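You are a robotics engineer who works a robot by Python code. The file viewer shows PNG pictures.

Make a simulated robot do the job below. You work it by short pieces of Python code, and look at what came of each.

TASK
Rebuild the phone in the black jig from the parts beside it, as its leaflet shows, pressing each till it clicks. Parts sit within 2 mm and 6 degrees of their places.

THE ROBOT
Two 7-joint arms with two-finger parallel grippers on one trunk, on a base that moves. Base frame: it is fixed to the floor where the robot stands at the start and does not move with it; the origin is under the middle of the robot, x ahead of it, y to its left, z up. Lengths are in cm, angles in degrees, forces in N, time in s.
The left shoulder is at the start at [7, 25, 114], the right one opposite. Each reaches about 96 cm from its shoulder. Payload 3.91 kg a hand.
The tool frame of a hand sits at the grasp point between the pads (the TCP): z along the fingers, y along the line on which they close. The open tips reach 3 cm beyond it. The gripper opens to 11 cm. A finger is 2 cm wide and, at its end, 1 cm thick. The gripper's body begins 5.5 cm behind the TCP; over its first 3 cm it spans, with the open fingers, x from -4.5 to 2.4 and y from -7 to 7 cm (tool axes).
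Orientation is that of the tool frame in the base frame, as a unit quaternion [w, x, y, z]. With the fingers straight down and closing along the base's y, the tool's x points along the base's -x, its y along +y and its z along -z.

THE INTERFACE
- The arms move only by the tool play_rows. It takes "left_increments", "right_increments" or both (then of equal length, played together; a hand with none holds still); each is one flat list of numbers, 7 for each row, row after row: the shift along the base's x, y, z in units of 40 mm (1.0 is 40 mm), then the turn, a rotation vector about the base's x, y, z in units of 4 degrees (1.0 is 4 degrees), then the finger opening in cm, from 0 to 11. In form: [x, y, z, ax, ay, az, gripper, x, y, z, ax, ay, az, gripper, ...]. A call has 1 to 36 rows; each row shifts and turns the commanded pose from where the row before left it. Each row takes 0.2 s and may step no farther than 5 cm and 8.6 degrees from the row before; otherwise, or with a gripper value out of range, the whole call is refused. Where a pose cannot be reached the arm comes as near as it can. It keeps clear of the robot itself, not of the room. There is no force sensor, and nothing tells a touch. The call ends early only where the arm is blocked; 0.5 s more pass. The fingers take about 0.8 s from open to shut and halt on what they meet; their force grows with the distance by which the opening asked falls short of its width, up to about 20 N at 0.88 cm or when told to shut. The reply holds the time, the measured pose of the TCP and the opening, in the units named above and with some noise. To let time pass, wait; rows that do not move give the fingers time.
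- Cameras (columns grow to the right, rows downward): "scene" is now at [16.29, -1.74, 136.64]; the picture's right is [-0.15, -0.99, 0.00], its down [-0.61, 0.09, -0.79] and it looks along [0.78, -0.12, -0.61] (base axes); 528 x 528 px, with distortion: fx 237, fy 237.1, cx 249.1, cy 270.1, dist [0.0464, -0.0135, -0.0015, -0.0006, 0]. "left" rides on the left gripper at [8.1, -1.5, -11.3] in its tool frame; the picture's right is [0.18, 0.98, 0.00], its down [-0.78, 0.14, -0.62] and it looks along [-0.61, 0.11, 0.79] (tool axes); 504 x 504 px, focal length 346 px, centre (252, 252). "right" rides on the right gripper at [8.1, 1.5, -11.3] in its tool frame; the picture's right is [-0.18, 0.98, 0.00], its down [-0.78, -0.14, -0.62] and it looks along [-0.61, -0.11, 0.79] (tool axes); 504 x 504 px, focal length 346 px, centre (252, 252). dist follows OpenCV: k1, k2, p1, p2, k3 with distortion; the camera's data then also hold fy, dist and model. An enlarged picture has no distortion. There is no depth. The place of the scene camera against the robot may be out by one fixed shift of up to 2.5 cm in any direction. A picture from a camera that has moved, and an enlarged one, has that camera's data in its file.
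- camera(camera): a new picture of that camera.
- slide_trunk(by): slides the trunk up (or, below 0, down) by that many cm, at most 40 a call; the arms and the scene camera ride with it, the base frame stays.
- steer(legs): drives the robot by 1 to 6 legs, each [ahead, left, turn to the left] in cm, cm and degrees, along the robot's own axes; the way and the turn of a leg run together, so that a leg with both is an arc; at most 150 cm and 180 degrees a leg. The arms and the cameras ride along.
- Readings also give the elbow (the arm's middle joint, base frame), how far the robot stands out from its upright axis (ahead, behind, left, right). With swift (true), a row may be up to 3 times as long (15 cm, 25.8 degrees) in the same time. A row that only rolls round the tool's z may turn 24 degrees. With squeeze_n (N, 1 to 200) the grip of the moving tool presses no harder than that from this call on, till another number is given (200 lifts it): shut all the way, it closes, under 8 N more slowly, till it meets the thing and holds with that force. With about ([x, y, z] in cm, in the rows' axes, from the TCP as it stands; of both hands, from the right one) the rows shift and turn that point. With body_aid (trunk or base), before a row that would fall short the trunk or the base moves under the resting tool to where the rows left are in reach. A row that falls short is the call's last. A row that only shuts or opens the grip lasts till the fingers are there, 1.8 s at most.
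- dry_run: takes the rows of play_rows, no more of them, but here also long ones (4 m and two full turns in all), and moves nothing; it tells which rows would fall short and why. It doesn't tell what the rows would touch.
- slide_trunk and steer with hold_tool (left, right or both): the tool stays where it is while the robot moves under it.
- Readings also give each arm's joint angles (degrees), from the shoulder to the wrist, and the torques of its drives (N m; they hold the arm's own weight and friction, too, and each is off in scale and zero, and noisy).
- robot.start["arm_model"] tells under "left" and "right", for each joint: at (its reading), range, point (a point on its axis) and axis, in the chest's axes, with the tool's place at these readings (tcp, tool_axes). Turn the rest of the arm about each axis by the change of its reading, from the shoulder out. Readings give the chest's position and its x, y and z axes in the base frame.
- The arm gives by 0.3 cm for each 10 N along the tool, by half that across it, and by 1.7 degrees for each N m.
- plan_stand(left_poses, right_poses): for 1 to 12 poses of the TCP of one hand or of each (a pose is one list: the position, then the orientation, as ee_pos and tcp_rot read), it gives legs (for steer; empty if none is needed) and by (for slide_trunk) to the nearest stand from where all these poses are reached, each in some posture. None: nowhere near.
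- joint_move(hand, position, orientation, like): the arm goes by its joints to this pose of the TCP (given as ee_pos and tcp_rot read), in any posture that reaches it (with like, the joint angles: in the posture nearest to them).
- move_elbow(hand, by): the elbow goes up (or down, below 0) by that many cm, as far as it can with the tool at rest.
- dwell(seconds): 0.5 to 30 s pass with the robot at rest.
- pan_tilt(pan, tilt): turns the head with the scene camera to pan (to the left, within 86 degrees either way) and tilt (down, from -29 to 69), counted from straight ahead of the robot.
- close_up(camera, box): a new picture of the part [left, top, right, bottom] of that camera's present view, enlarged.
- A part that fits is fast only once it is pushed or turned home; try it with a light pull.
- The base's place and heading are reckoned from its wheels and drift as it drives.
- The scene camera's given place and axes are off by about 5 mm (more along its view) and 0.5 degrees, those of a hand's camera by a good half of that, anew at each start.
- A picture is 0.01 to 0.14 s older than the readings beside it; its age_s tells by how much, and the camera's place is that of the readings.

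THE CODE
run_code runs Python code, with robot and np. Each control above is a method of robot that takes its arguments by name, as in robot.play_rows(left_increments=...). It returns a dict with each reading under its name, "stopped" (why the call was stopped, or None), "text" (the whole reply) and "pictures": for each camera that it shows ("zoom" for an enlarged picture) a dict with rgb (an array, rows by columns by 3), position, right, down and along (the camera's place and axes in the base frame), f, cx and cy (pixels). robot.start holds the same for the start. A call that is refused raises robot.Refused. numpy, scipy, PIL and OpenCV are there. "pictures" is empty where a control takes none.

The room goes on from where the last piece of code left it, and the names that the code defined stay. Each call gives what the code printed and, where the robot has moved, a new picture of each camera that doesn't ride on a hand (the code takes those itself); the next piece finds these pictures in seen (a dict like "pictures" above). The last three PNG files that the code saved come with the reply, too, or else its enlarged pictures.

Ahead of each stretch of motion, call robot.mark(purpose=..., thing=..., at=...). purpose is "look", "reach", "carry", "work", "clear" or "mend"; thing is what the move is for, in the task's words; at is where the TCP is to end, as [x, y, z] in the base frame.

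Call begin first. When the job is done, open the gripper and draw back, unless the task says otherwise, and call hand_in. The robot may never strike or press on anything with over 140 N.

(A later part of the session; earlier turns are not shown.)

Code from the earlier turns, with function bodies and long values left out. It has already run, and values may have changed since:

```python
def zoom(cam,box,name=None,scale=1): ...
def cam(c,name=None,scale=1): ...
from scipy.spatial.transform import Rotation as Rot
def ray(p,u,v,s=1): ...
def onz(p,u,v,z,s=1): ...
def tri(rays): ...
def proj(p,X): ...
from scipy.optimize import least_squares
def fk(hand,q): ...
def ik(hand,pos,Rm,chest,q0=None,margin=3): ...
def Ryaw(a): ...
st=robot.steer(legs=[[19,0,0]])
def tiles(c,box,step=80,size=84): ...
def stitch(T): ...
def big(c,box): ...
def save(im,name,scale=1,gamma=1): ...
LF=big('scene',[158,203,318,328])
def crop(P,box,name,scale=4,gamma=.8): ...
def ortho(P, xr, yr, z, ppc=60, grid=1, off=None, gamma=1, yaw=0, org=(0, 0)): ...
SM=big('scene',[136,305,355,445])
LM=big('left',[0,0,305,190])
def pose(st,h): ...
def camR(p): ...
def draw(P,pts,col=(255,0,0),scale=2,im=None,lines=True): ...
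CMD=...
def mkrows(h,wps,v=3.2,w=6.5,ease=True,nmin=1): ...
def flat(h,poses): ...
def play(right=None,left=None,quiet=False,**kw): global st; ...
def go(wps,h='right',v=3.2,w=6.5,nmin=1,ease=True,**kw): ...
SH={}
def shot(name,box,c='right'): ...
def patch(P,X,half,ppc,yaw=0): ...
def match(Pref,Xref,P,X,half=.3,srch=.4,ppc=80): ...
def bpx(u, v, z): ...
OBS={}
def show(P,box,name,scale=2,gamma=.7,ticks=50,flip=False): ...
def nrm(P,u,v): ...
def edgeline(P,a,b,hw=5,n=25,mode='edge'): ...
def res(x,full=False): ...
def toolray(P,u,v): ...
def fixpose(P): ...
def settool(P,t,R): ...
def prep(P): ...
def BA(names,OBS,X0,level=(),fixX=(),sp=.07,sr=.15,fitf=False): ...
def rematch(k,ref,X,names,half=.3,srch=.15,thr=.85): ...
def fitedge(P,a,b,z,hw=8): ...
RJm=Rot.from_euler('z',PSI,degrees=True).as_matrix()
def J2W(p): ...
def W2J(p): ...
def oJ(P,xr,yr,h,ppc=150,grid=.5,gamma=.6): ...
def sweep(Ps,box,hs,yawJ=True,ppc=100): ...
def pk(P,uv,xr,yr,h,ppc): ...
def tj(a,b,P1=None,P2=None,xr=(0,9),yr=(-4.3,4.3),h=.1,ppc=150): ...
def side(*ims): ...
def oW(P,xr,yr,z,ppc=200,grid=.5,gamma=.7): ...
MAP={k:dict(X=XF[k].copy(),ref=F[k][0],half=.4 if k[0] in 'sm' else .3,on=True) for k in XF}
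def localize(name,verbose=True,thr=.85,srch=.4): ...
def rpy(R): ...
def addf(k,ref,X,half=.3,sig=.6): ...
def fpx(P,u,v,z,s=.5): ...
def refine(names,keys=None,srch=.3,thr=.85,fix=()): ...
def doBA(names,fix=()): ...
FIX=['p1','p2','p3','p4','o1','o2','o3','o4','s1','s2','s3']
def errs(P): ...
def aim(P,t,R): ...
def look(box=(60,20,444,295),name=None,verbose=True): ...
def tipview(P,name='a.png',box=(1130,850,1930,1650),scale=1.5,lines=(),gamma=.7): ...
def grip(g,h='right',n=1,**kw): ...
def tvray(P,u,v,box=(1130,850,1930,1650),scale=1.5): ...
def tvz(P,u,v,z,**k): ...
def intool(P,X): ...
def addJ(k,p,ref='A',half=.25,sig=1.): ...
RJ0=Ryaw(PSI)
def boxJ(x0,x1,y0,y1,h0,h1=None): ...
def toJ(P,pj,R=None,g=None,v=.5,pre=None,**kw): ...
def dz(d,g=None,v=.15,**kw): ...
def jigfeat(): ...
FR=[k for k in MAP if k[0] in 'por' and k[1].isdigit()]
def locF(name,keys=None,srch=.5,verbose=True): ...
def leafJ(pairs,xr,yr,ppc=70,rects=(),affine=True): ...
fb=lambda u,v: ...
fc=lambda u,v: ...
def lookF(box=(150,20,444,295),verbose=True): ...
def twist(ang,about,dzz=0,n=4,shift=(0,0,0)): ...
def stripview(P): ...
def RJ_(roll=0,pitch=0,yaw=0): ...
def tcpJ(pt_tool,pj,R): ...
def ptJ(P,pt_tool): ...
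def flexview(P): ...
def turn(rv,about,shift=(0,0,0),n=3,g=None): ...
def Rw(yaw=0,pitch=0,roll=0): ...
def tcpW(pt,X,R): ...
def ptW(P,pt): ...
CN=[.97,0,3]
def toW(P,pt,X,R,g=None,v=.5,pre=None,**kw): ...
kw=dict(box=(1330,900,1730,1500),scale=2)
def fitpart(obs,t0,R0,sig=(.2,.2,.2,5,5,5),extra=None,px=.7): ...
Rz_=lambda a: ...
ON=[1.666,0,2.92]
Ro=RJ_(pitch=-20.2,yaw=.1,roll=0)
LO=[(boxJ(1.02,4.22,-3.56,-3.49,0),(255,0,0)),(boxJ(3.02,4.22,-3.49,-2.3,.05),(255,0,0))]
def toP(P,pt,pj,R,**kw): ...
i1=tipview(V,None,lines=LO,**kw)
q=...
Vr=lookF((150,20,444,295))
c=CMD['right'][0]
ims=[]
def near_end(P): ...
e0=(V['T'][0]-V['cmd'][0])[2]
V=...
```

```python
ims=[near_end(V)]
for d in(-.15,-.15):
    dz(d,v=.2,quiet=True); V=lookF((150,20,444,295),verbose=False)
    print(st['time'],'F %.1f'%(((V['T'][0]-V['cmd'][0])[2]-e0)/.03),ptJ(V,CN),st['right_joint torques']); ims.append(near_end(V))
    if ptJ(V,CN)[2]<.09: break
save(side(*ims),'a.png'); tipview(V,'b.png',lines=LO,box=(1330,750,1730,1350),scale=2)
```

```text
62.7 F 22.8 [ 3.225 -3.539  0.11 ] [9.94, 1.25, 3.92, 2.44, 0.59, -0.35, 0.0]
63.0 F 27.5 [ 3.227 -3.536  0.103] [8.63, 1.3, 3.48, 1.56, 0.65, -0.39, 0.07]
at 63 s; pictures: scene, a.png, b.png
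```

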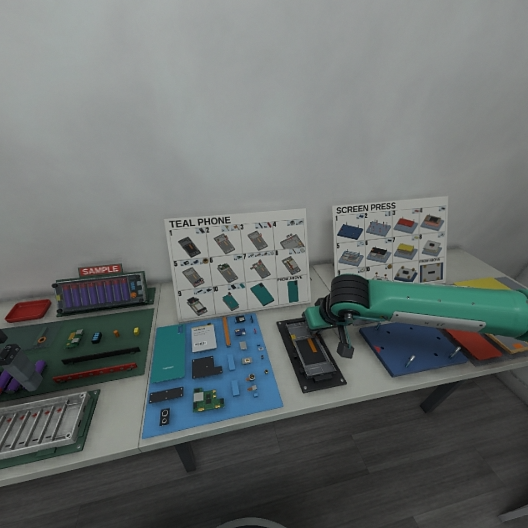

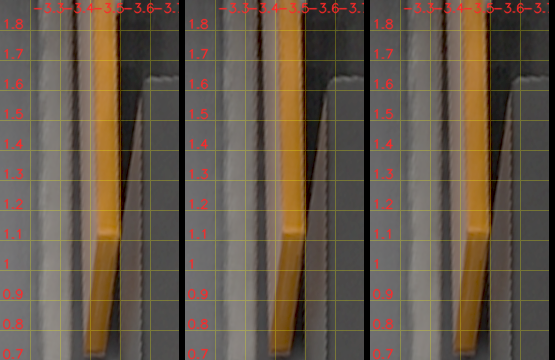

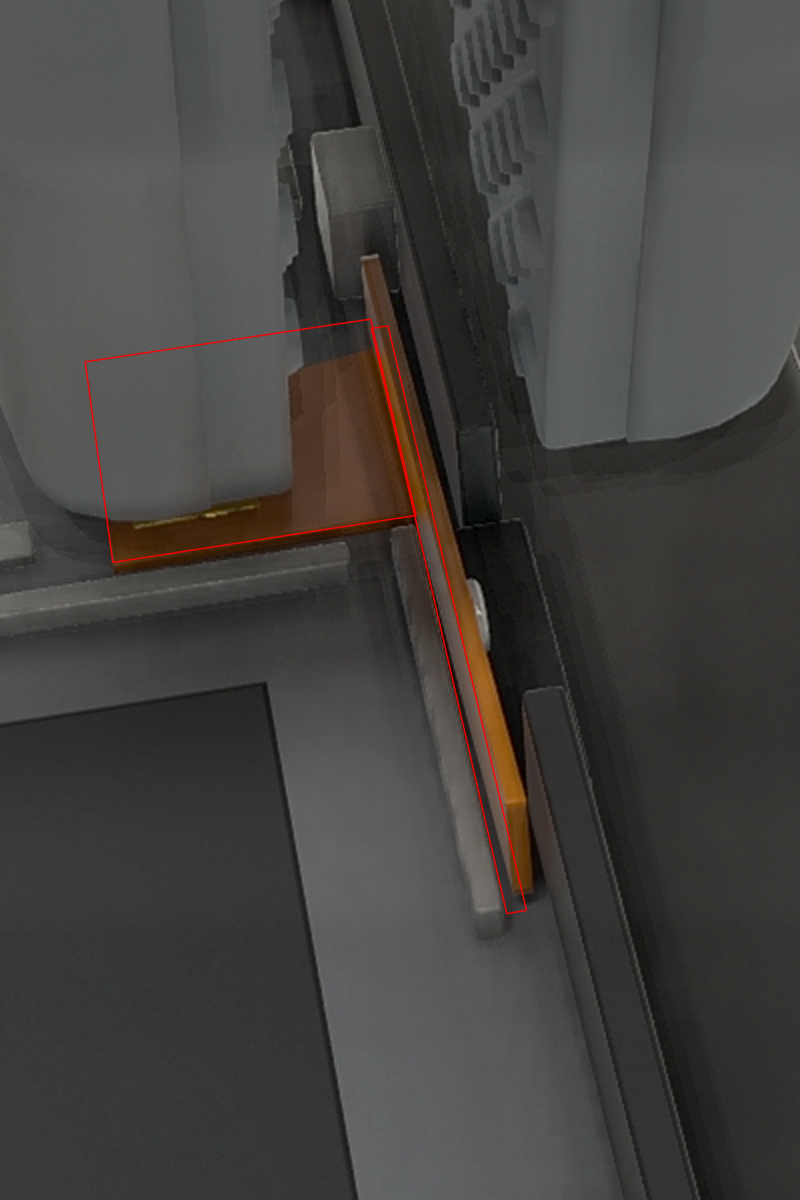

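```python
Vp=V
robot.mark(purpose="clear",thing="orange side-key flex",at=(CMD['right'][0]+[0,0,1.7]).round(2).tolist())
dz(1.7,v=.6)
V=lookF((60,20,444,295))
i1=tipview(V,None,lines=LO,box=(1330,650,1730,1250),scale=2)
save(side(i1,near_end(V),oJ(V,(2.7,4.7),(-3.8,-2),.05,300,grid=.1,gamma=.55)),'a.png')
save(side(*[oJ(SH[n],(-.1,4.7),(3.2,3.9),.42,250,grid=.1,gamma=.55) for n in('v20','v23')],oJ(V,(-.1,4.7),(3.,4.2),.42,250,grid=.1,gamma=.55)),'b.png')
```

```text
right t 64.3 cmd [ 72.327 -25.814  85.898] err [-0.287  0.114  0.052] rot [ 0.04 -0.22  0.01] w 0.9
v40 frame: n 13 res 0.4 J [ 3.051 -3.614  4.136] rpy [ -0.04 -20.36   0.13] d prior [-0.01 -0.12 -0.    0.05 -0.03  0.1 ]
at 64 s; pictures: scene, a.png, b.png
```

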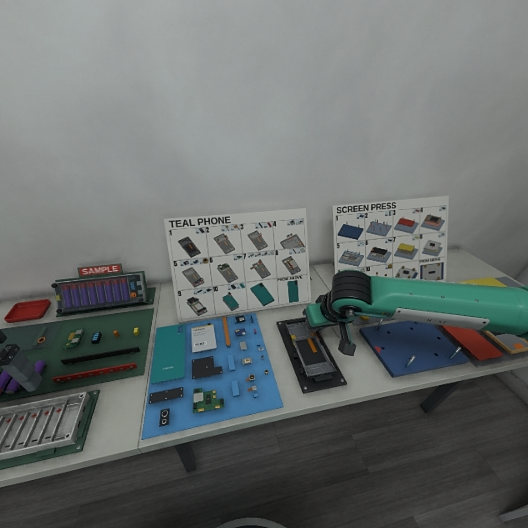

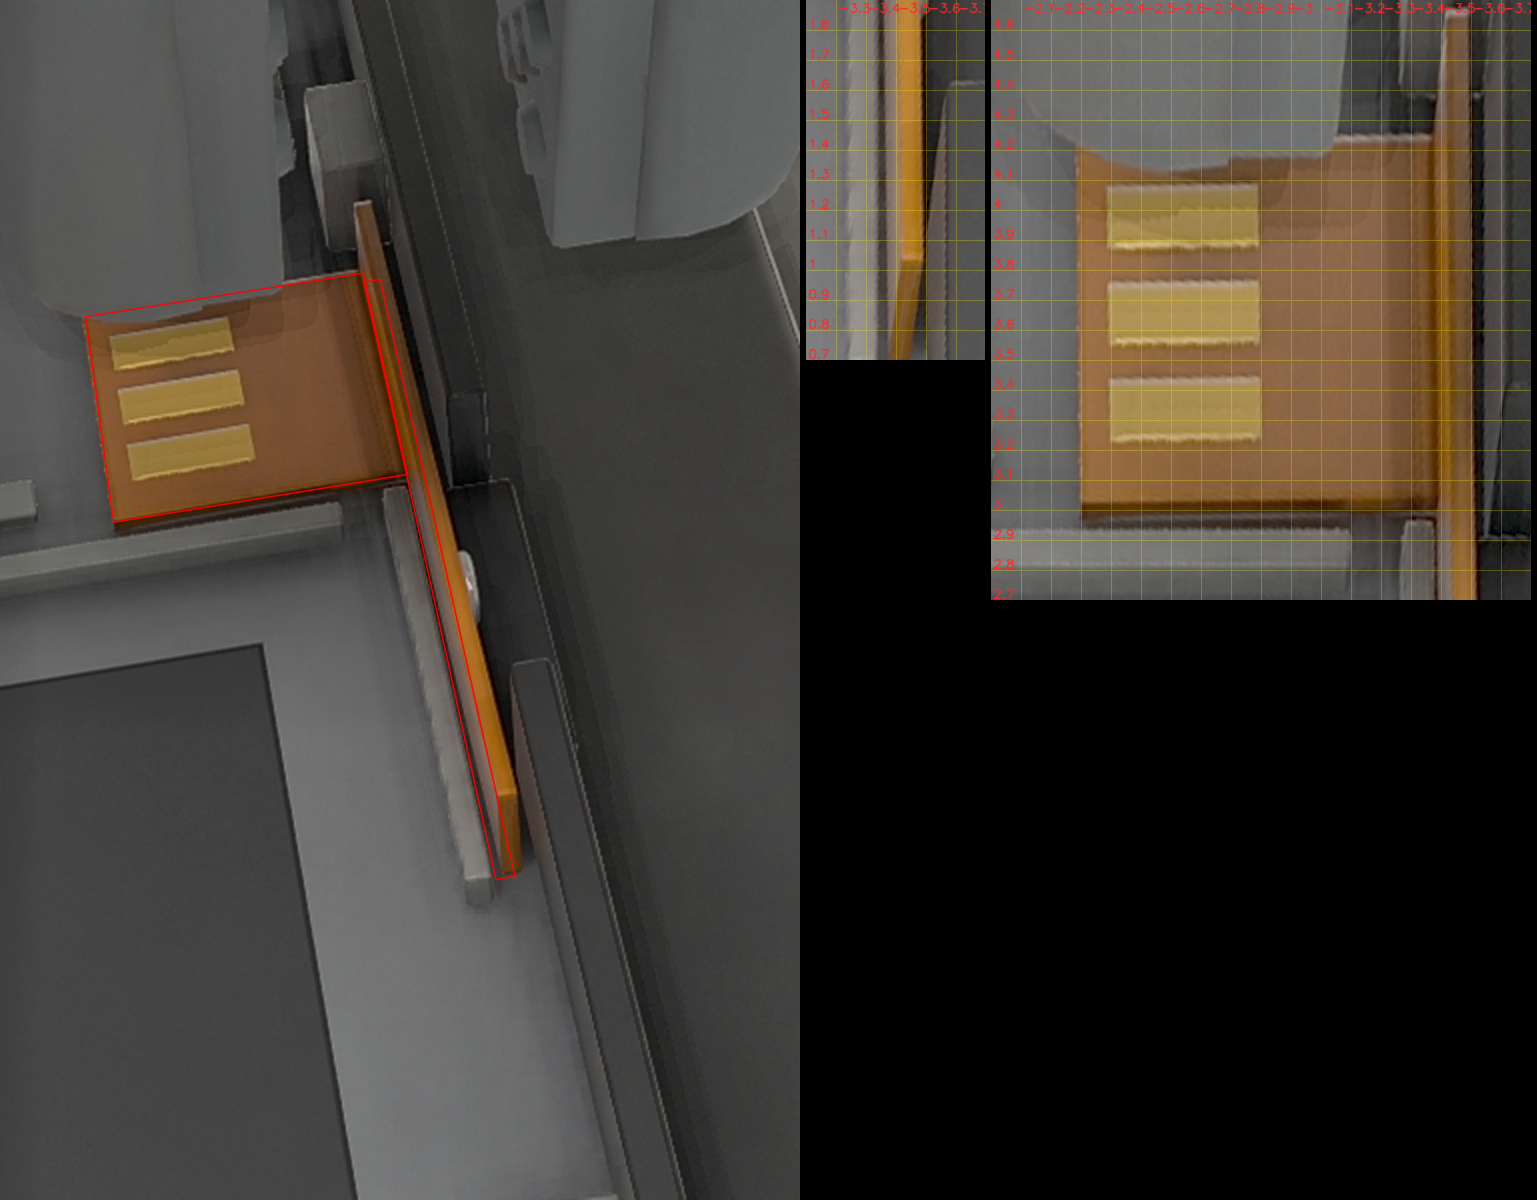

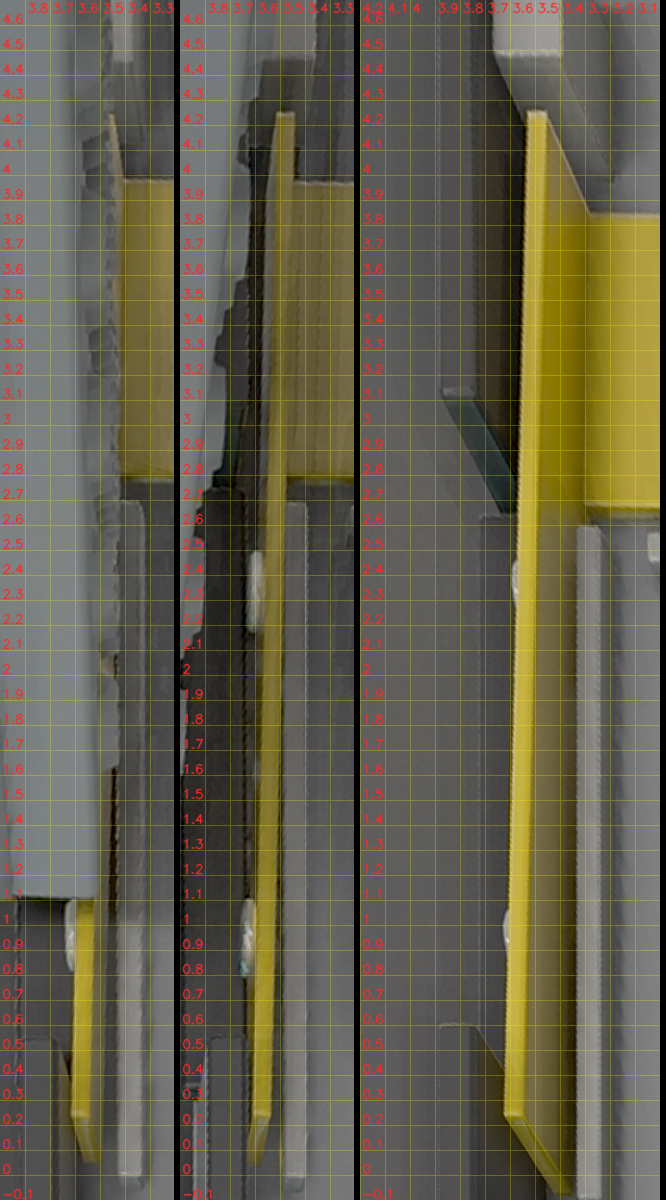

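```python
# scene camera offset from mapped points
sp=[]
for k in('sim','mcam','motor','cs3','cs4','cs5','mb2','sub','s1','s2','s3','p1','p4','o1'):
    m=MAP[k]; X0=m['X']-np.array([-.9,.6,-.5])
    Y,sc=match(SH[m['ref']],m['X'],SM,X0,half=.5,srch=.9,ppc=30)
    if Y is not None and sc>.75: sp.append((k,m['X'],proj(SM,Y)))
Xs=np.array([s_[1] for s_ in sp]); uv=np.array([s_[2] for s_ in sp]); R0s=camR(SM); p0s=SM['position'].copy()
def fs(x):
    q=(Xs-p0s-x[:3])@(Rot.from_rotvec(np.radians(x[3:])).as_matrix()@R0s)
    return np.r_[(q[:,:2]/q[:,2:]*SM['f']+[SM['cx'],SM['cy']]-uv).ravel(),x[3:]/1.]
s_=least_squares(fs,np.zeros(6),loss='soft_l1'); print(len(sp),s_.x,np.abs(s_.fun).max()); SCOR=s_.x.copy()
def fixscene(P):
    if 'fixed' in P: return P
    Rc=Rot.from_rotvec(np.radians(SCOR[3:])).as_matrix()@camR(P); P['position']=P['position']+SCOR[:3]; P['right'],P['down'],P['along']=Rc.T; P['fixed']=1; return P
fixscene(SM); fixscene(LF)
bl=onz(LF,157,925,80.15,1.3); br=onz(LF,1193,772,80.15,1.3); ex=(br-bl)/np.linalg.norm(br-bl); print(bl,br)
for b,uv_ in((bl,(44,120)),(br,(1150,36))):
    o,d=ray(LF,*uv_,1.3); X=o+d*((b-o)@ex)/(d@ex); print(X,np.linalg.norm(X-b),np.degrees(np.arctan2(np.linalg.norm((X-b)[:2]),(X-b)[2])))
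save(side(oW(SM,(74,84),(-11,-2.5),81.25,80,grid=1),ortho(LM,(74,84),(-11,-2.5),81.25,80,1,off=np.array([-.2,-.2,0]),gamma=.6)),'a.png')
```

```text
14 [-0.975  1.154 -1.206 -0.635 -0.379 -0.007] 1.8174234781698715
[83.624 12.36  80.15 ] [ 85.725 -29.803  80.15 ]
[ 98.63   13.108 106.339] 30.19335994427531 29.843187839616572
[100.772 -29.053 106.305] 30.183427080590818 29.941906077874215
at 64 s; pictures: a.png
```

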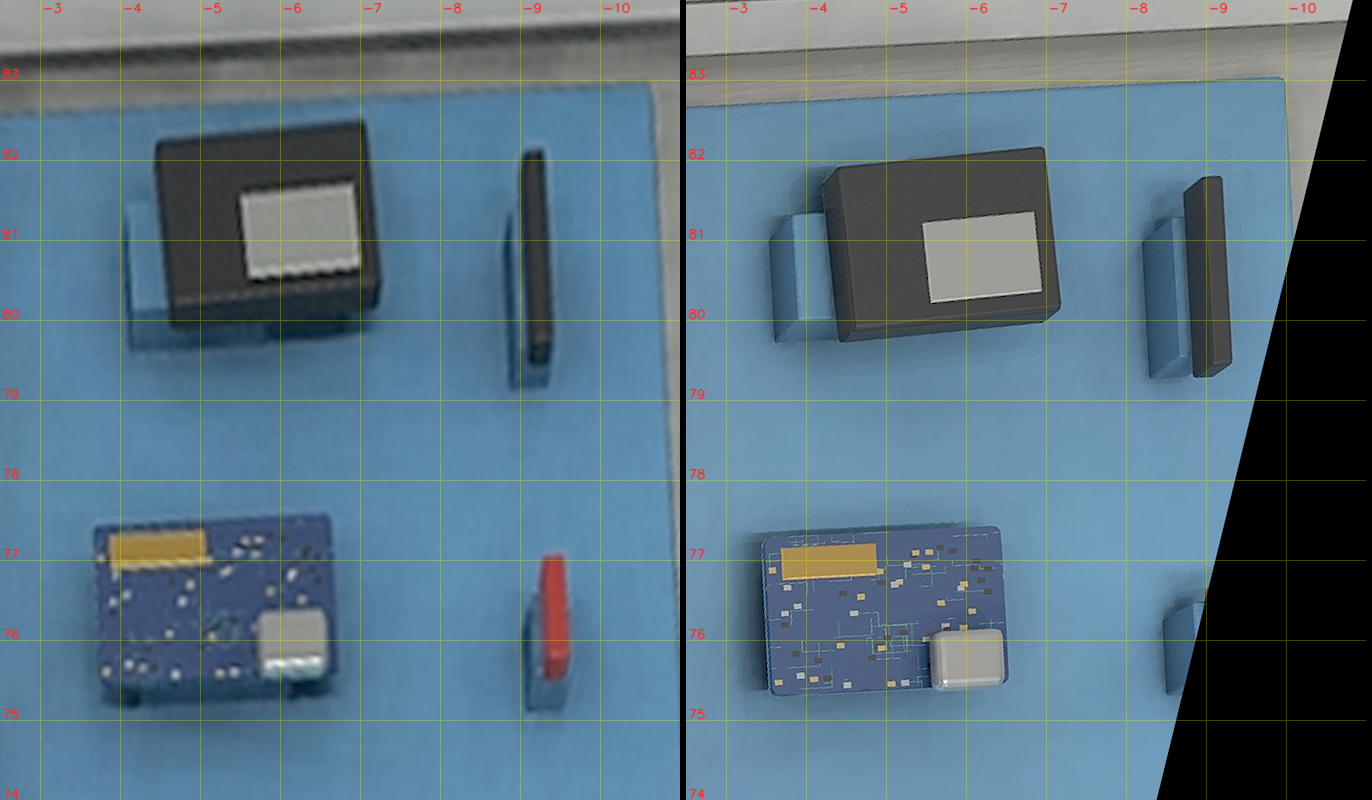

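```python
robot.mark(purpose="reach",thing="black volume key",at=[80.9,-9.2,84.1])
c=CMD['right'][0]
go([(c+[.3,.5,1.2],RJ_(pitch=-17),None),([78.5,-15,88.3],Rw(2.9),1.0)],v=2.8)
D=look((0,0,504,295),name='D'); save(D['rgb'][::-1,::-1],'a.png',.5,.7)
```

```text
right t 66.8 cmd [ 78.5 -15.   88.3] err [-0.11  0.07 -0.1 ] rot [-0.23 -0.01 -0.15] w 0.9
D n 15 res med 1.0 {'usb': 4.4, 'r2': 3.3, 'r8': 2.0} d prior [-0.04 -0.06 -0.02  0.07  0.14  0.14] 
  T [ 78.415 -15.005  88.324] rpy [-0.19  0.11  3.04] | T-cmd [-0.085 -0.005  0.024] [-0.19  0.1   0.14]
at 67 s; pictures: scene, a.png
```

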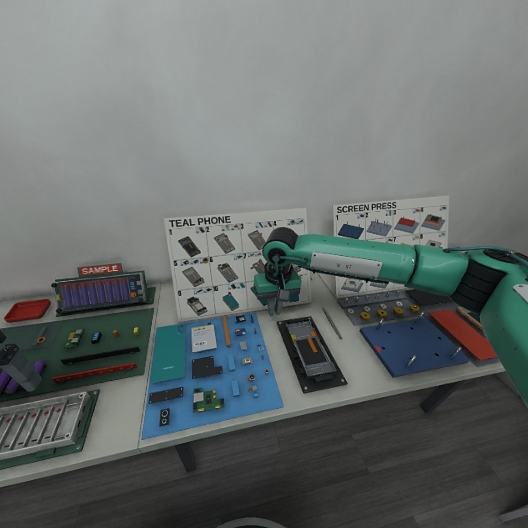

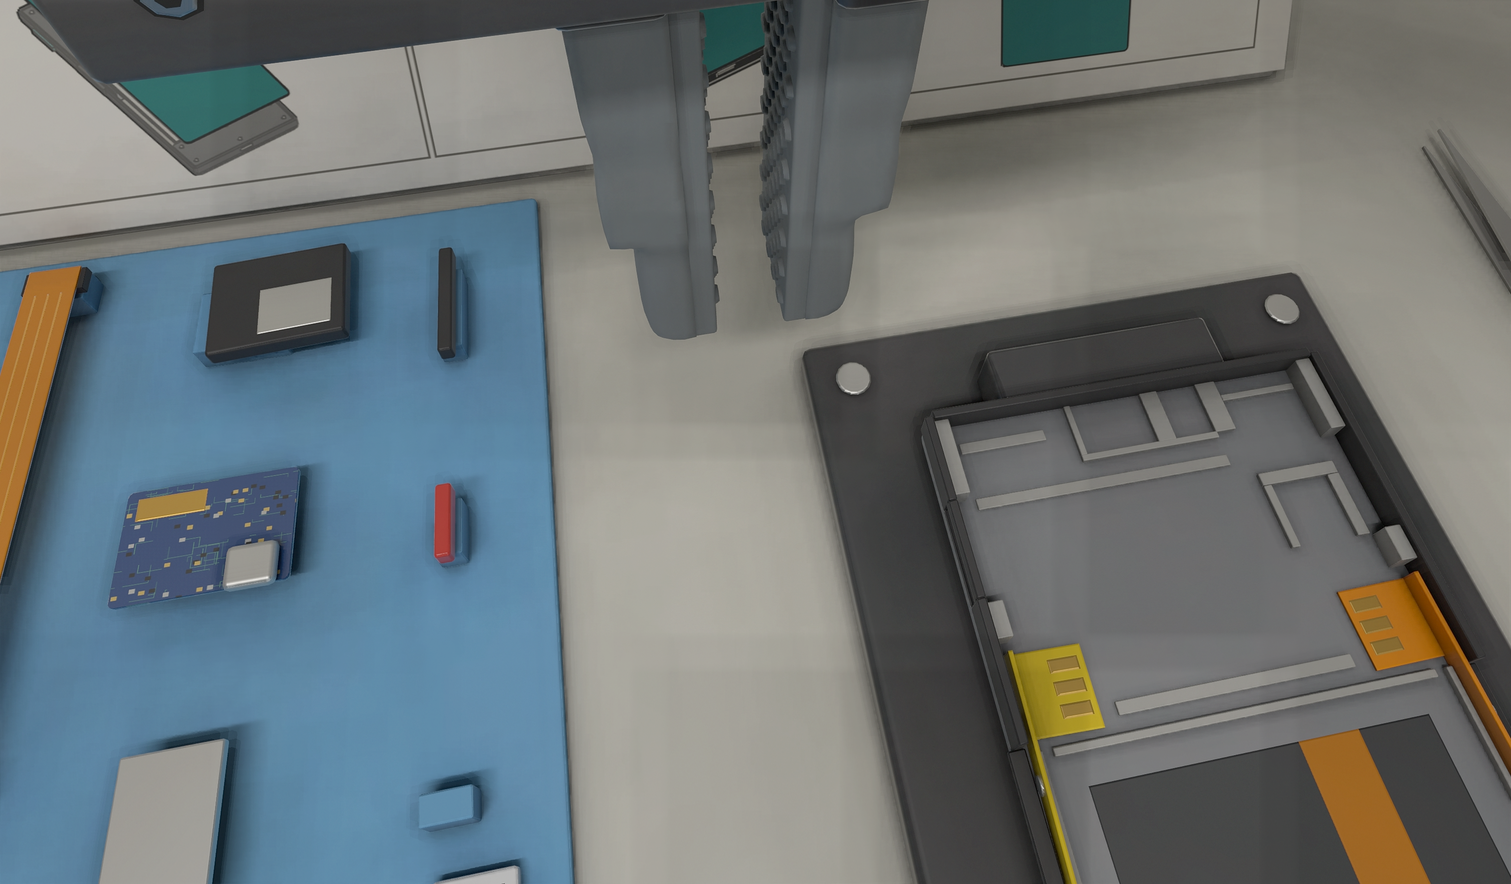

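```python
_loc=localize
def localize(name,verbose=True,**k):
    sv={k_:MAP[k_]['on'] for k_ in FR}
    for k_ in FR: MAP[k_]['on']=False
    try: return _loc(name,verbose,**k)
    finally:
        for k_ in FR: MAP[k_]['on']=sv[k_]
localize('D')
for k,(u,v,z,hf) in {'spk1':(260,292,81.3,.3),'spk2':(329,322,81.3,.3),'sb1':(243,492,80.97,.3),'sb2':(140,590,80.97,.3),'sb3':(200,555,80.97,.3),'matc':(533,203,80.28,.4),'lf1':(430,157,80.9,.3),'redk':(444,522,81.27,.8),'cab2':(55,275,81.2,.5)}.items(): addf(k,'D',fpx(D,u,v,z),half=hf,sig=4)
refine(['B','A','RM','D'],['sb1','sb2','sb3'],srch=.2,thr=.8)
for k in('sb1','sb2','sb3'): print(k,MAP[k]['X'],list(OBS[k])); MAP[k]['sig']=1
Xk=(fpx(D,446,250,81.27)+fpx(D,445,349,81.27))/2; print(Xk)
e=np.array([-.13,.1,0])
go([(Xk+[0,-.5,4.6]-e,Rw(3),None),(Xk+[0,0,4.0]-e,Rw(3),None)],v=2.2)
E_=look((0,0,504,295),name='E'); save(E_['rgb'][::-1,::-1],'a.png',.5,.7)
```

```text
D n 5 res med 0.5 {'usb': 4.6} d prior [-0.05 -0.03 -0.02 -0.01  0.01  0.11] 
  T [ 78.399 -14.982  88.319] rpy [-0.26 -0.01  3.  ] | T-cmd [-0.101  0.018  0.019] [-0.26 -0.02  0.1 ]
sb1 [77.441 -5.706 80.977] ['D', 'B', 'A', 'RM']
sb2 [75.92  -4.242 80.966] ['D', 'B', 'RM']
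sb3 [76.394 -5.151 80.971] ['D', 'B', 'RM']
[80.891 -9.212 81.27 ]
right t 68.3 cmd [81.021 -9.312 85.27 ] err [-0.171  0.052  0.06 ] rot [-0.23 -0.01 -0.25] w 0.9
E n 9 res med 1.3 {'sub': 10.2, 'usb': 5.5, 'spk1': 1.7, 'cab2': 1.7} d prior [ 0.02 -0.   -0.07  0.03 -0.02  0.08] 
  T [80.867 -9.229 85.208] rpy [-0.24 -0.04  3.02] | T-cmd [-0.154  0.084 -0.062] [-0.23 -0.05  0.02]
at 68 s; pictures: scene, a.png
```

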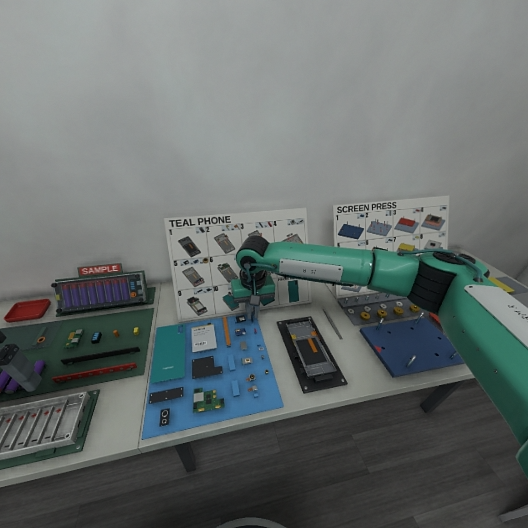

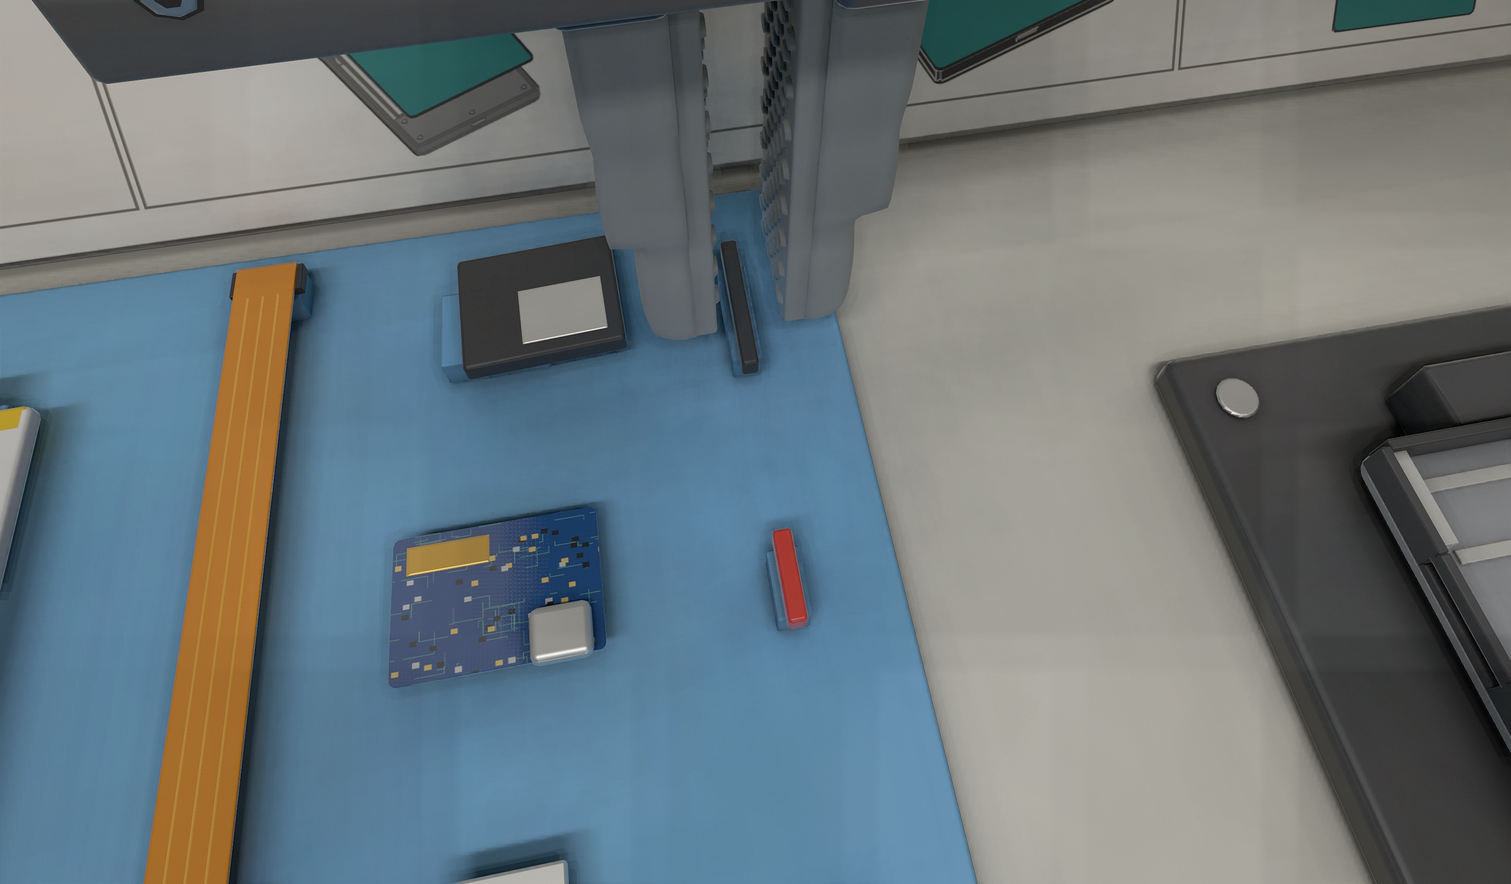

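```python
MAP['usb']['on']=False; OBS['usb']={'B':OBS['usb']['B']}
for k in FR:
    for n in('D','E'): OBS[k].pop(n,None)
OBS['sub'].pop('E',None); OBS['sub'].pop('D',None); MAP['sub']['on']=False
addf('sb4','E',fpx(E_,448,556,80.97),half=.3,sig=2); addf('sb5','E',fpx(E_,578,555,80.97),half=.3,sig=2); addf('cab3','E',fpx(E_,262,296,81.2),half=.35,sig=2)
ks=['spk1','spk2','sb1','sb2','sb3','sb5','matc','redk','cab2','cab3']
for it in range(2):
    refine(['D','E'],ks,srch=.25,thr=.8)
    doBA(['RJ','RM','A','B','C','v26','D','E'],[k for k in MAP if k in FIX or k in FR])
for k in ks:
    if len(OBS[k])>1: MAP[k]['sig']=1
    print(k,MAP[k]['X'],{n:float(np.linalg.norm(proj(SH[n],MAP[k]['X'])-uv).round(1)) for n,uv in OBS[k].items()})
MAP['sb4']['on']=False; MAP['lf1']['on']=False
save(side(*[oW(P,(79.3,82.5),(-9.9,-8.7),81.27,300,grid=.2,gamma=.55) for P in(D,E_)],*[oW(P,(75,77.6),(-10,-8.8),81.27,300,grid=.2,gamma=.55) for P in(D,E_)]),'a.png')
print(D['position'],E_['position'])
```

```text
A [ 0.009 -0.004 -0.028  0.07  -0.003  0.069]
B [ 0.064 -0.058  0.004  0.04   0.002  0.018]
C [-0.008  0.014 -0.059  0.059  0.061  0.138]
D [-0.037 -0.042 -0.027  0.014  0.123  0.14 ]
E [ 0.021  0.01  -0.084 -0.09  -0.037  0.078]
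R1 [-0.029  0.052  0.028  0.032  0.036  0.012]
v26 [-0.133 -0.019 -0.044 -0.029  0.009  0.178]
f 0.0
A [ 0.009 -0.004 -0.028  0.07  -0.003  0.069]
B [ 0.064 -0.058  0.003  0.038  0.003  0.018]
C [-0.008  0.014 -0.06   0.058  0.061  0.138]
D [-0.037 -0.042 -0.027  0.017  0.119  0.137]
E [ 0.021  0.008 -0.081 -0.074 -0.04   0.074]
R1 [-0.029  0.053  0.028  0.03   0.037  0.012]
v26 [-0.133 -0.019 -0.044 -0.031  0.009  0.178]
f 0.0
spk1 [81.429 -5.485 81.332] {'D': 0.1, 'E': 0.1}
spk2 [80.578 -6.956 81.319] {'D': 0.1, 'E': 0.1}
sb1 [77.433 -5.71  80.978] {'D': 0.2, 'B': 0.4, 'A': 0.1, 'RM': 0.1, 'E': 0.2}
sb2 [75.912 -4.252 80.972] {'D': 0.2, 'B': 0.2, 'RM': 0.2, 'E': 0.2}
sb3 [76.386 -5.159 80.976] {'D': 0.2, 'B': 0.2, 'RM': 0.0, 'E': 0.1}
sb5 [77.118 -6.378 80.974] {'E': 0.2, 'D': 0.2}
matc [ 83.723 -10.8    80.28 ] {'D': 0.1}
redk [76.398 -9.433 81.171] {'D': 0.8, 'E': 0.6}
cab2 [82.441 -1.148 81.18 ] {'D': 0.3, 'E': 0.3}
cab3 [81.979 -1.13  81.183] {'E': 0.1, 'D': 0.1}
[ 69.89  -14.055 100.102] [72.311 -8.262 96.958]
at 68 s; pictures: a.png
```

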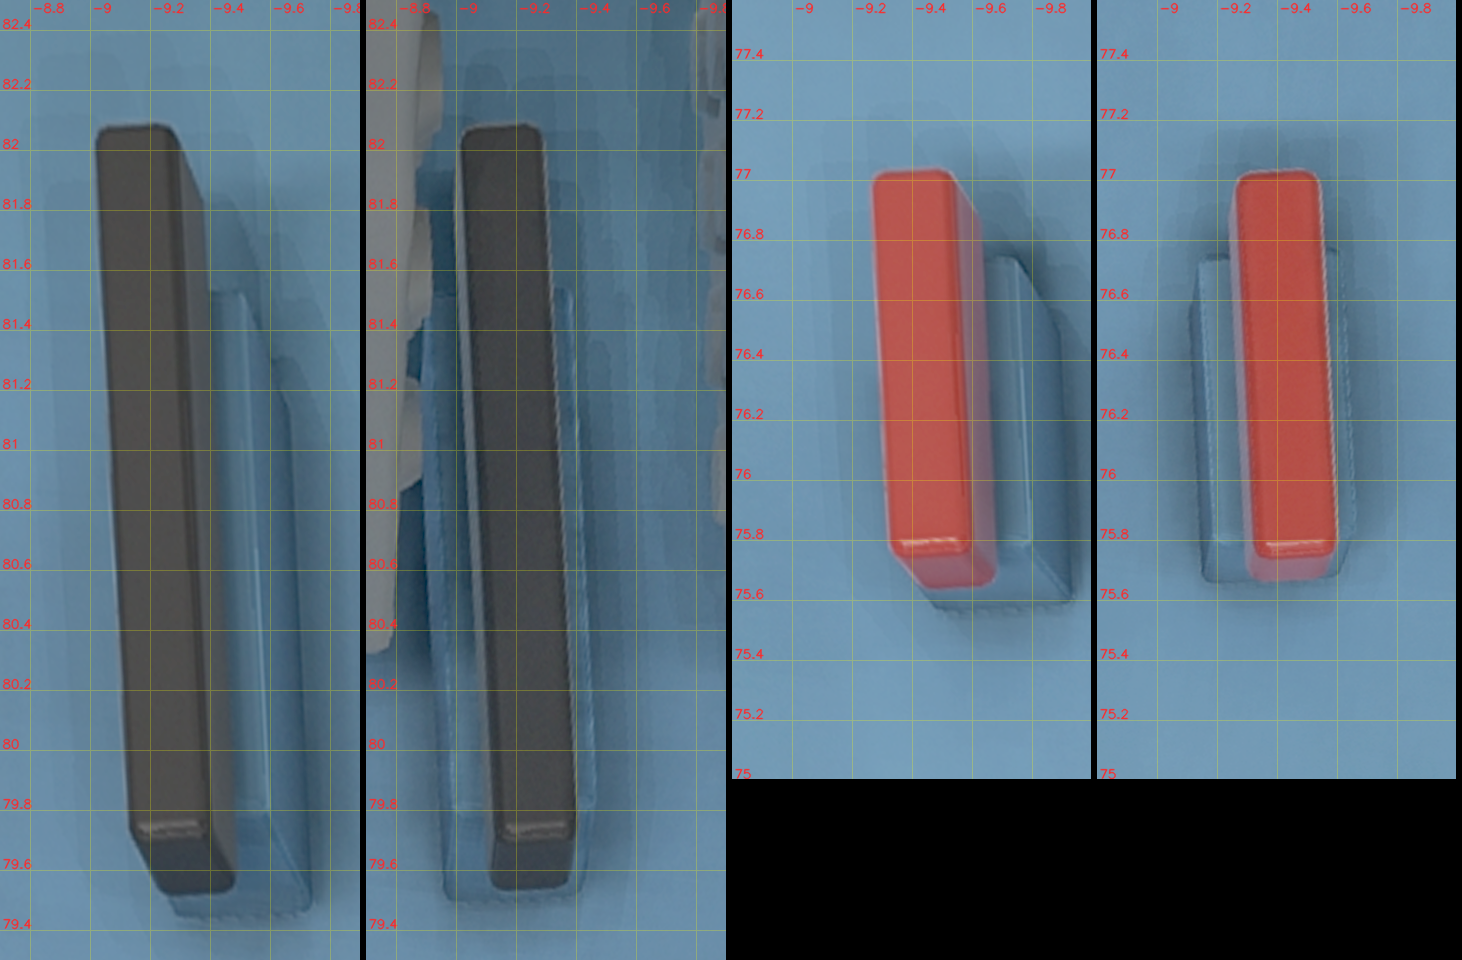

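```python
TP=[0,0,3]
def pick(P,X,R,pt=TP,g=None,sq=8,toly=.07,tolz=.05,v=.5,box=(60,20,444,295),close=0):
    toW(P,pt,X,R,g=g,v=v); V0=look(box,verbose=False); d=(ptW(V0,pt)-X)@np.array([R@[-1,0,0],R@[0,1,0],[0,0,1]]).T; print('at',ptW(V0,pt),'off',d,rpy(V0['T'][1]))
    if abs(d[1])>toly or abs(d[2])>tolz:
        toW(V0,pt,X,R,v=.2); V0=look(box,verbose=False); d=(ptW(V0,pt)-X)@np.array([R@[-1,0,0],R@[0,1,0],[0,0,1]]).T; print('at',ptW(V0,pt),'off',d,rpy(V0['T'][1]))
    grip(close,squeeze_n=sq); V1=look(box); print('closed',ptW(V1,pt))
    return V0,V1
V0,V=pick(E_,np.array([80.895,-9.205,81.16]),Rw(2.6),g=.8,sq=6)
kw=dict(box=(1380,980,1680,1380),scale=2.6)
save(side(tipview(V0,None,**kw,gamma=.55),tipview(V,None,**kw,gamma=.55)),'a.png')
```

```text
right t 69.4 cmd [81.051 -9.298 84.235] err [-0.101  0.148 -0.025] rot [-0.23  0.05 -0.17] w 0.9
at [80.97  -9.159 81.183] off [0.077 0.043 0.023] [0.07 0.09 2.5 ]
right t 70.4 cmd [81.051 -9.298 84.235] err [-0.311  0.068  0.045] rot [-0.12  0.17 -0.17] w 0.21
v44 n 9 res med 0.2 {} d prior [ 0.08  0.05 -0.07 -0.03 -0.01  0.07] 
  T [80.91  -9.167 84.22 ] rpy [0.23 0.16 2.5 ] | T-cmd [-0.141  0.131 -0.016] [-0.12  0.11 -0.08]
closed [80.901 -9.156 81.22 ]
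at 70 s; pictures: scene, a.png
```

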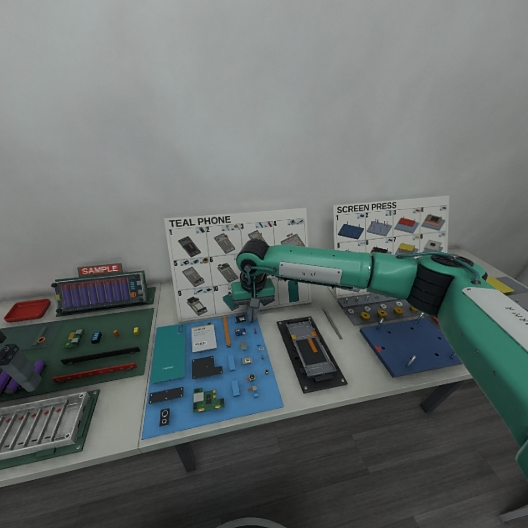

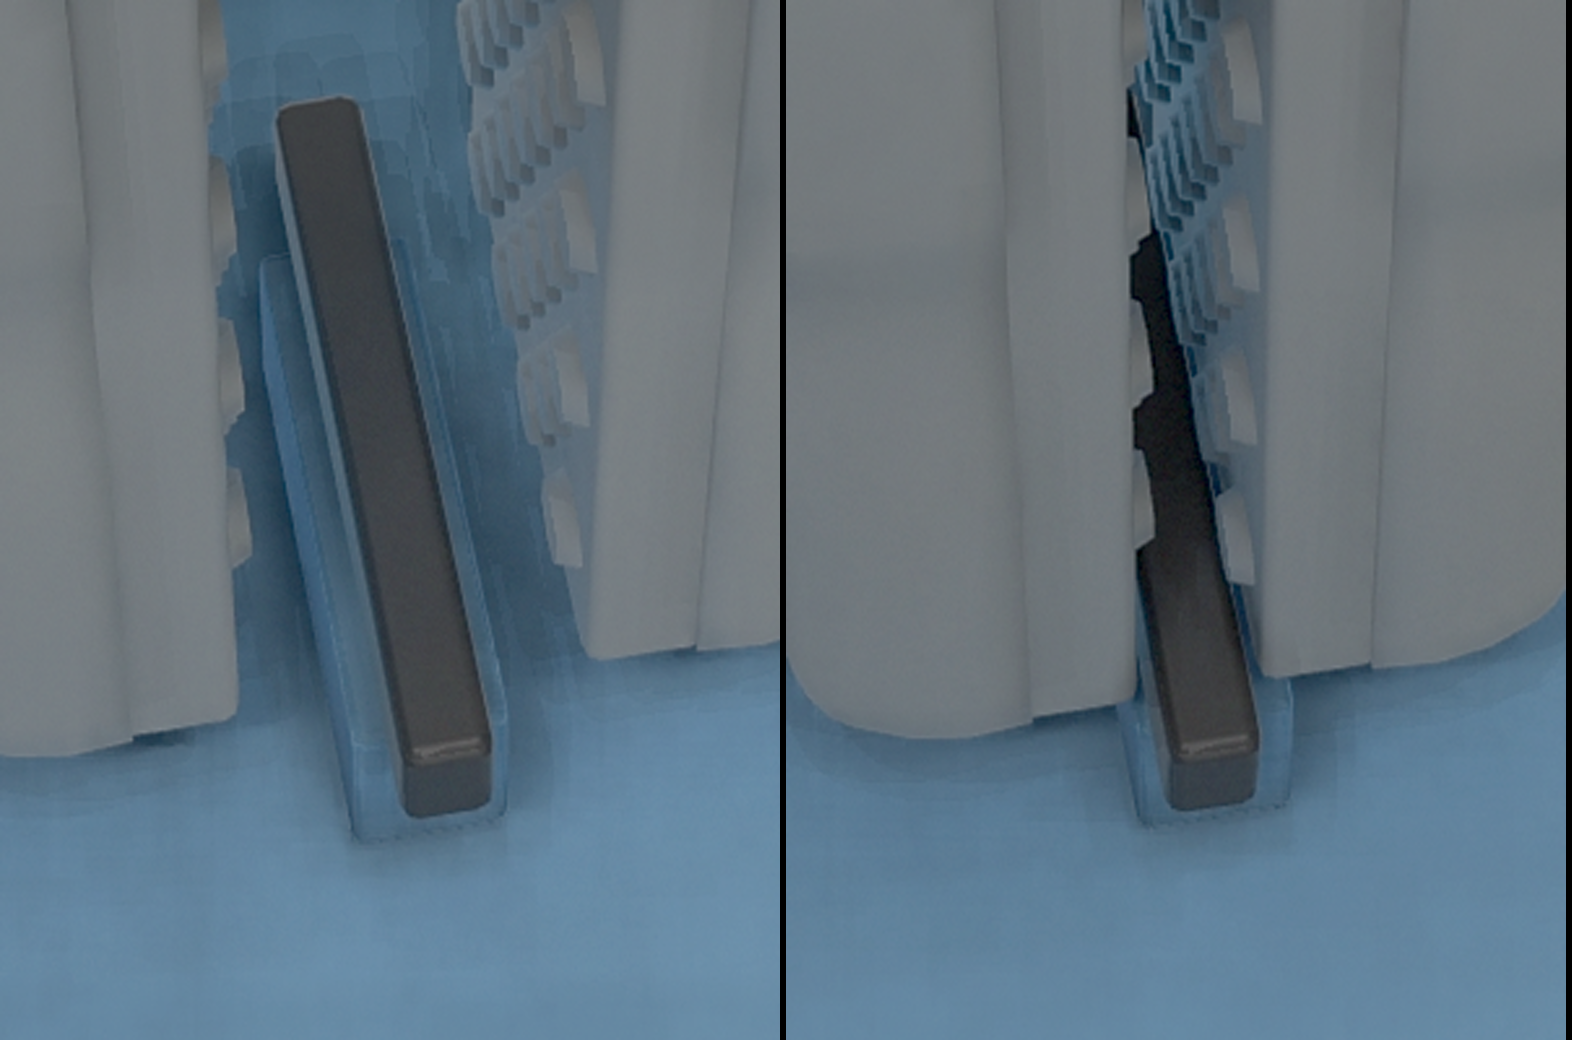

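```python
Kn=intool(V,tvz(V,1213-786,752,81.27,**kw)); Kb=intool(V,tvz(V,1213-786,807,80.89,**kw)); print(Kn,Kb)
KB=[0.02,-0.0,3.34]   # middle of the key's underside, tool frame
pj=tcpJ(KB,[1.72,3.75,.25],RJ0); tgt=J2W(pj)
robot.mark(purpose="carry",thing="black volume key",at=tgt.round(2).tolist())
e=np.array([-.1,.08,.03]); c=CMD['right'][0]
go([(c+[0,0,1.2],None,None),(c+[-1.5,-1.5,2.5],None,None),(tgt-e+[.8,.8,1.7],RJ_(yaw=.1),None),(tgt-e+[0,0,.7],None,None)],v=2.2,squeeze_n=4)
V=lookF((60,20,444,295)); print(V['T'][0]-V['cmd'][0],ptJ(V,KB))
LK=[(boxJ(.52,2.92,3.615,3.89,.1),(255,0,0))]
tipview(V,lines=LK,**kw,gamma=.55)
```

```text
[1.215 0.004 2.953] [1.209 0.001 3.333]
right t 72.8 cmd [ 70.538 -18.593  86.04 ] err [-0.118  0.063 -0.05 ] rot [ 0.23 -0.11  0.01] w 0.27
v45 frame: n 14 res 0.4 J [1.746 3.723 4.244] rpy [0.31 0.01 0.19] d prior [ 0.    0.01 -0.01  0.12  0.09  0.06]
[-0.092  0.053 -0.016] [1.726 3.741 0.904]
at 73 s; pictures: scene, a.png
```

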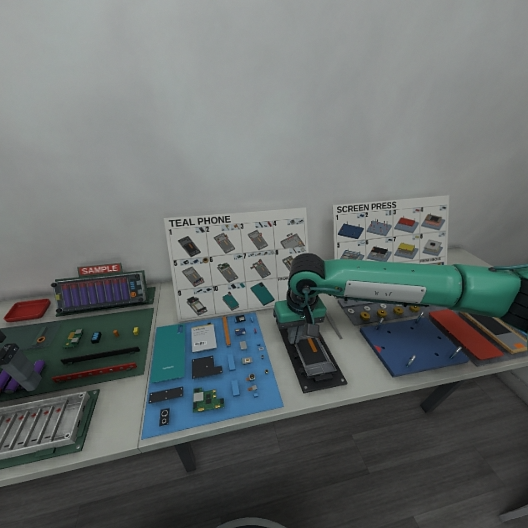

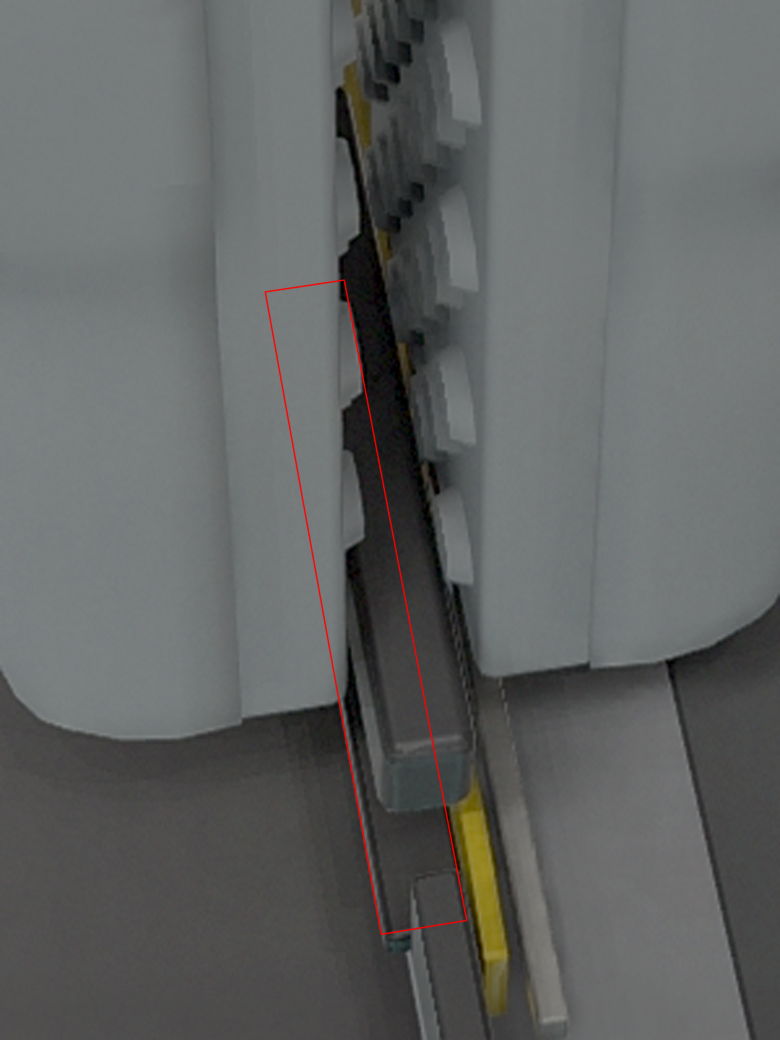

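```python
KB=[0.012,0,3.34]
def lower(P,pt,pj,R,hs,tol=(.035,.04),v=.2,box=(150,20,444,295),maxit=3):
    """go down through heights hs; at each but the last, correct until in line"""
    for i,h in enumerate(hs):
        for it in range(maxit):
            toP(P,pt,[pj[0],pj[1],h],R,v=v,quiet=True); P=lookF(box,verbose=False); q=ptJ(P,pt)
            print('t',st['time'],'h',h,'->',q,rpy(RJm.T@P['T'][1]),'ez %.2f'%(P['T'][0]-P['cmd'][0])[2])
            if i==len(hs)-1 or (abs(q[0]-pj[0])<tol[0] and abs(q[1]-pj[1])<tol[1]): break
            h-=.02
        else: return P,False
    return P,True
V,ok=lower(V,KB,[1.72,3.78],RJ0,[.68,.42])
tipview(V,lines=LK,**kw,gamma=.55)
```

```text
t 73.7 h 0.68 -> [1.719 3.756 0.661] [-0.05  0.09  0.17] ez -0.03
t 74.6 h 0.42 -> [1.736 3.771 0.448] [-0.17 -0.28 -0.33] ez -0.01
at 75 s; pictures: scene, a.png
```

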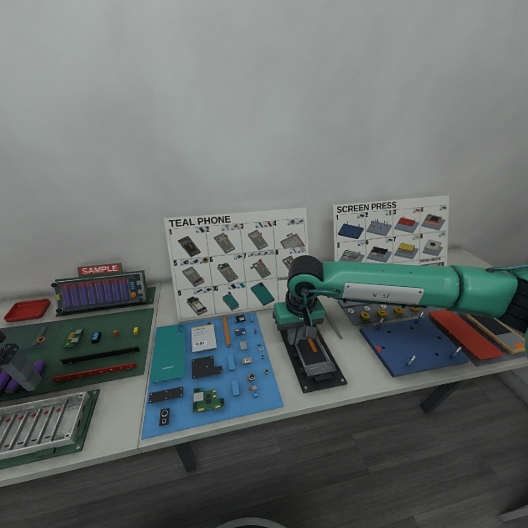

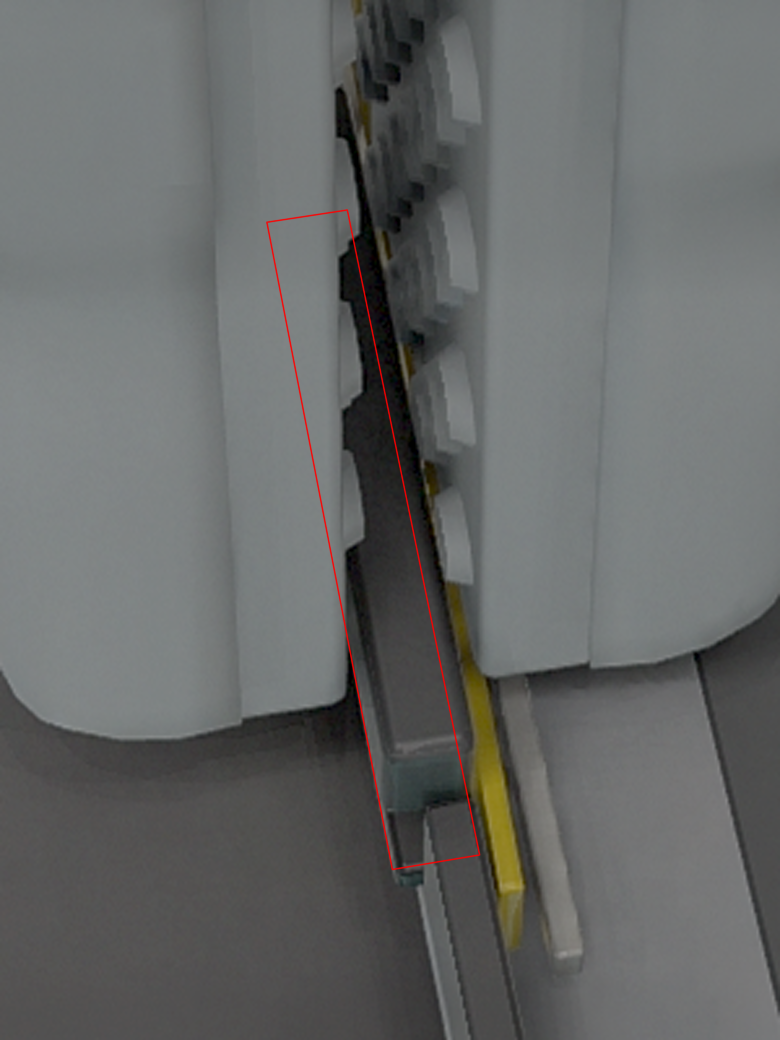

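```python
robot.mark(purpose="work",thing="press the black volume key home",at=(tgt-[0,0,.15]).round(2).tolist())
V,ok=lower(V,KB,[1.725,3.78],RJ0,[.12],v=.12); print(st['right_joint torques'])
tipview(V,lines=LK,**kw,gamma=.55)
```

```text
t 75.6 h 0.12 -> [1.724 3.764 0.218] [ 0.22 -0.09 -0.04] ez 0.09
[19.3, 1.23, 8.18, 2.72, 0.05, 0.15, 0.07]
at 76 s; pictures: scene, a.png
```

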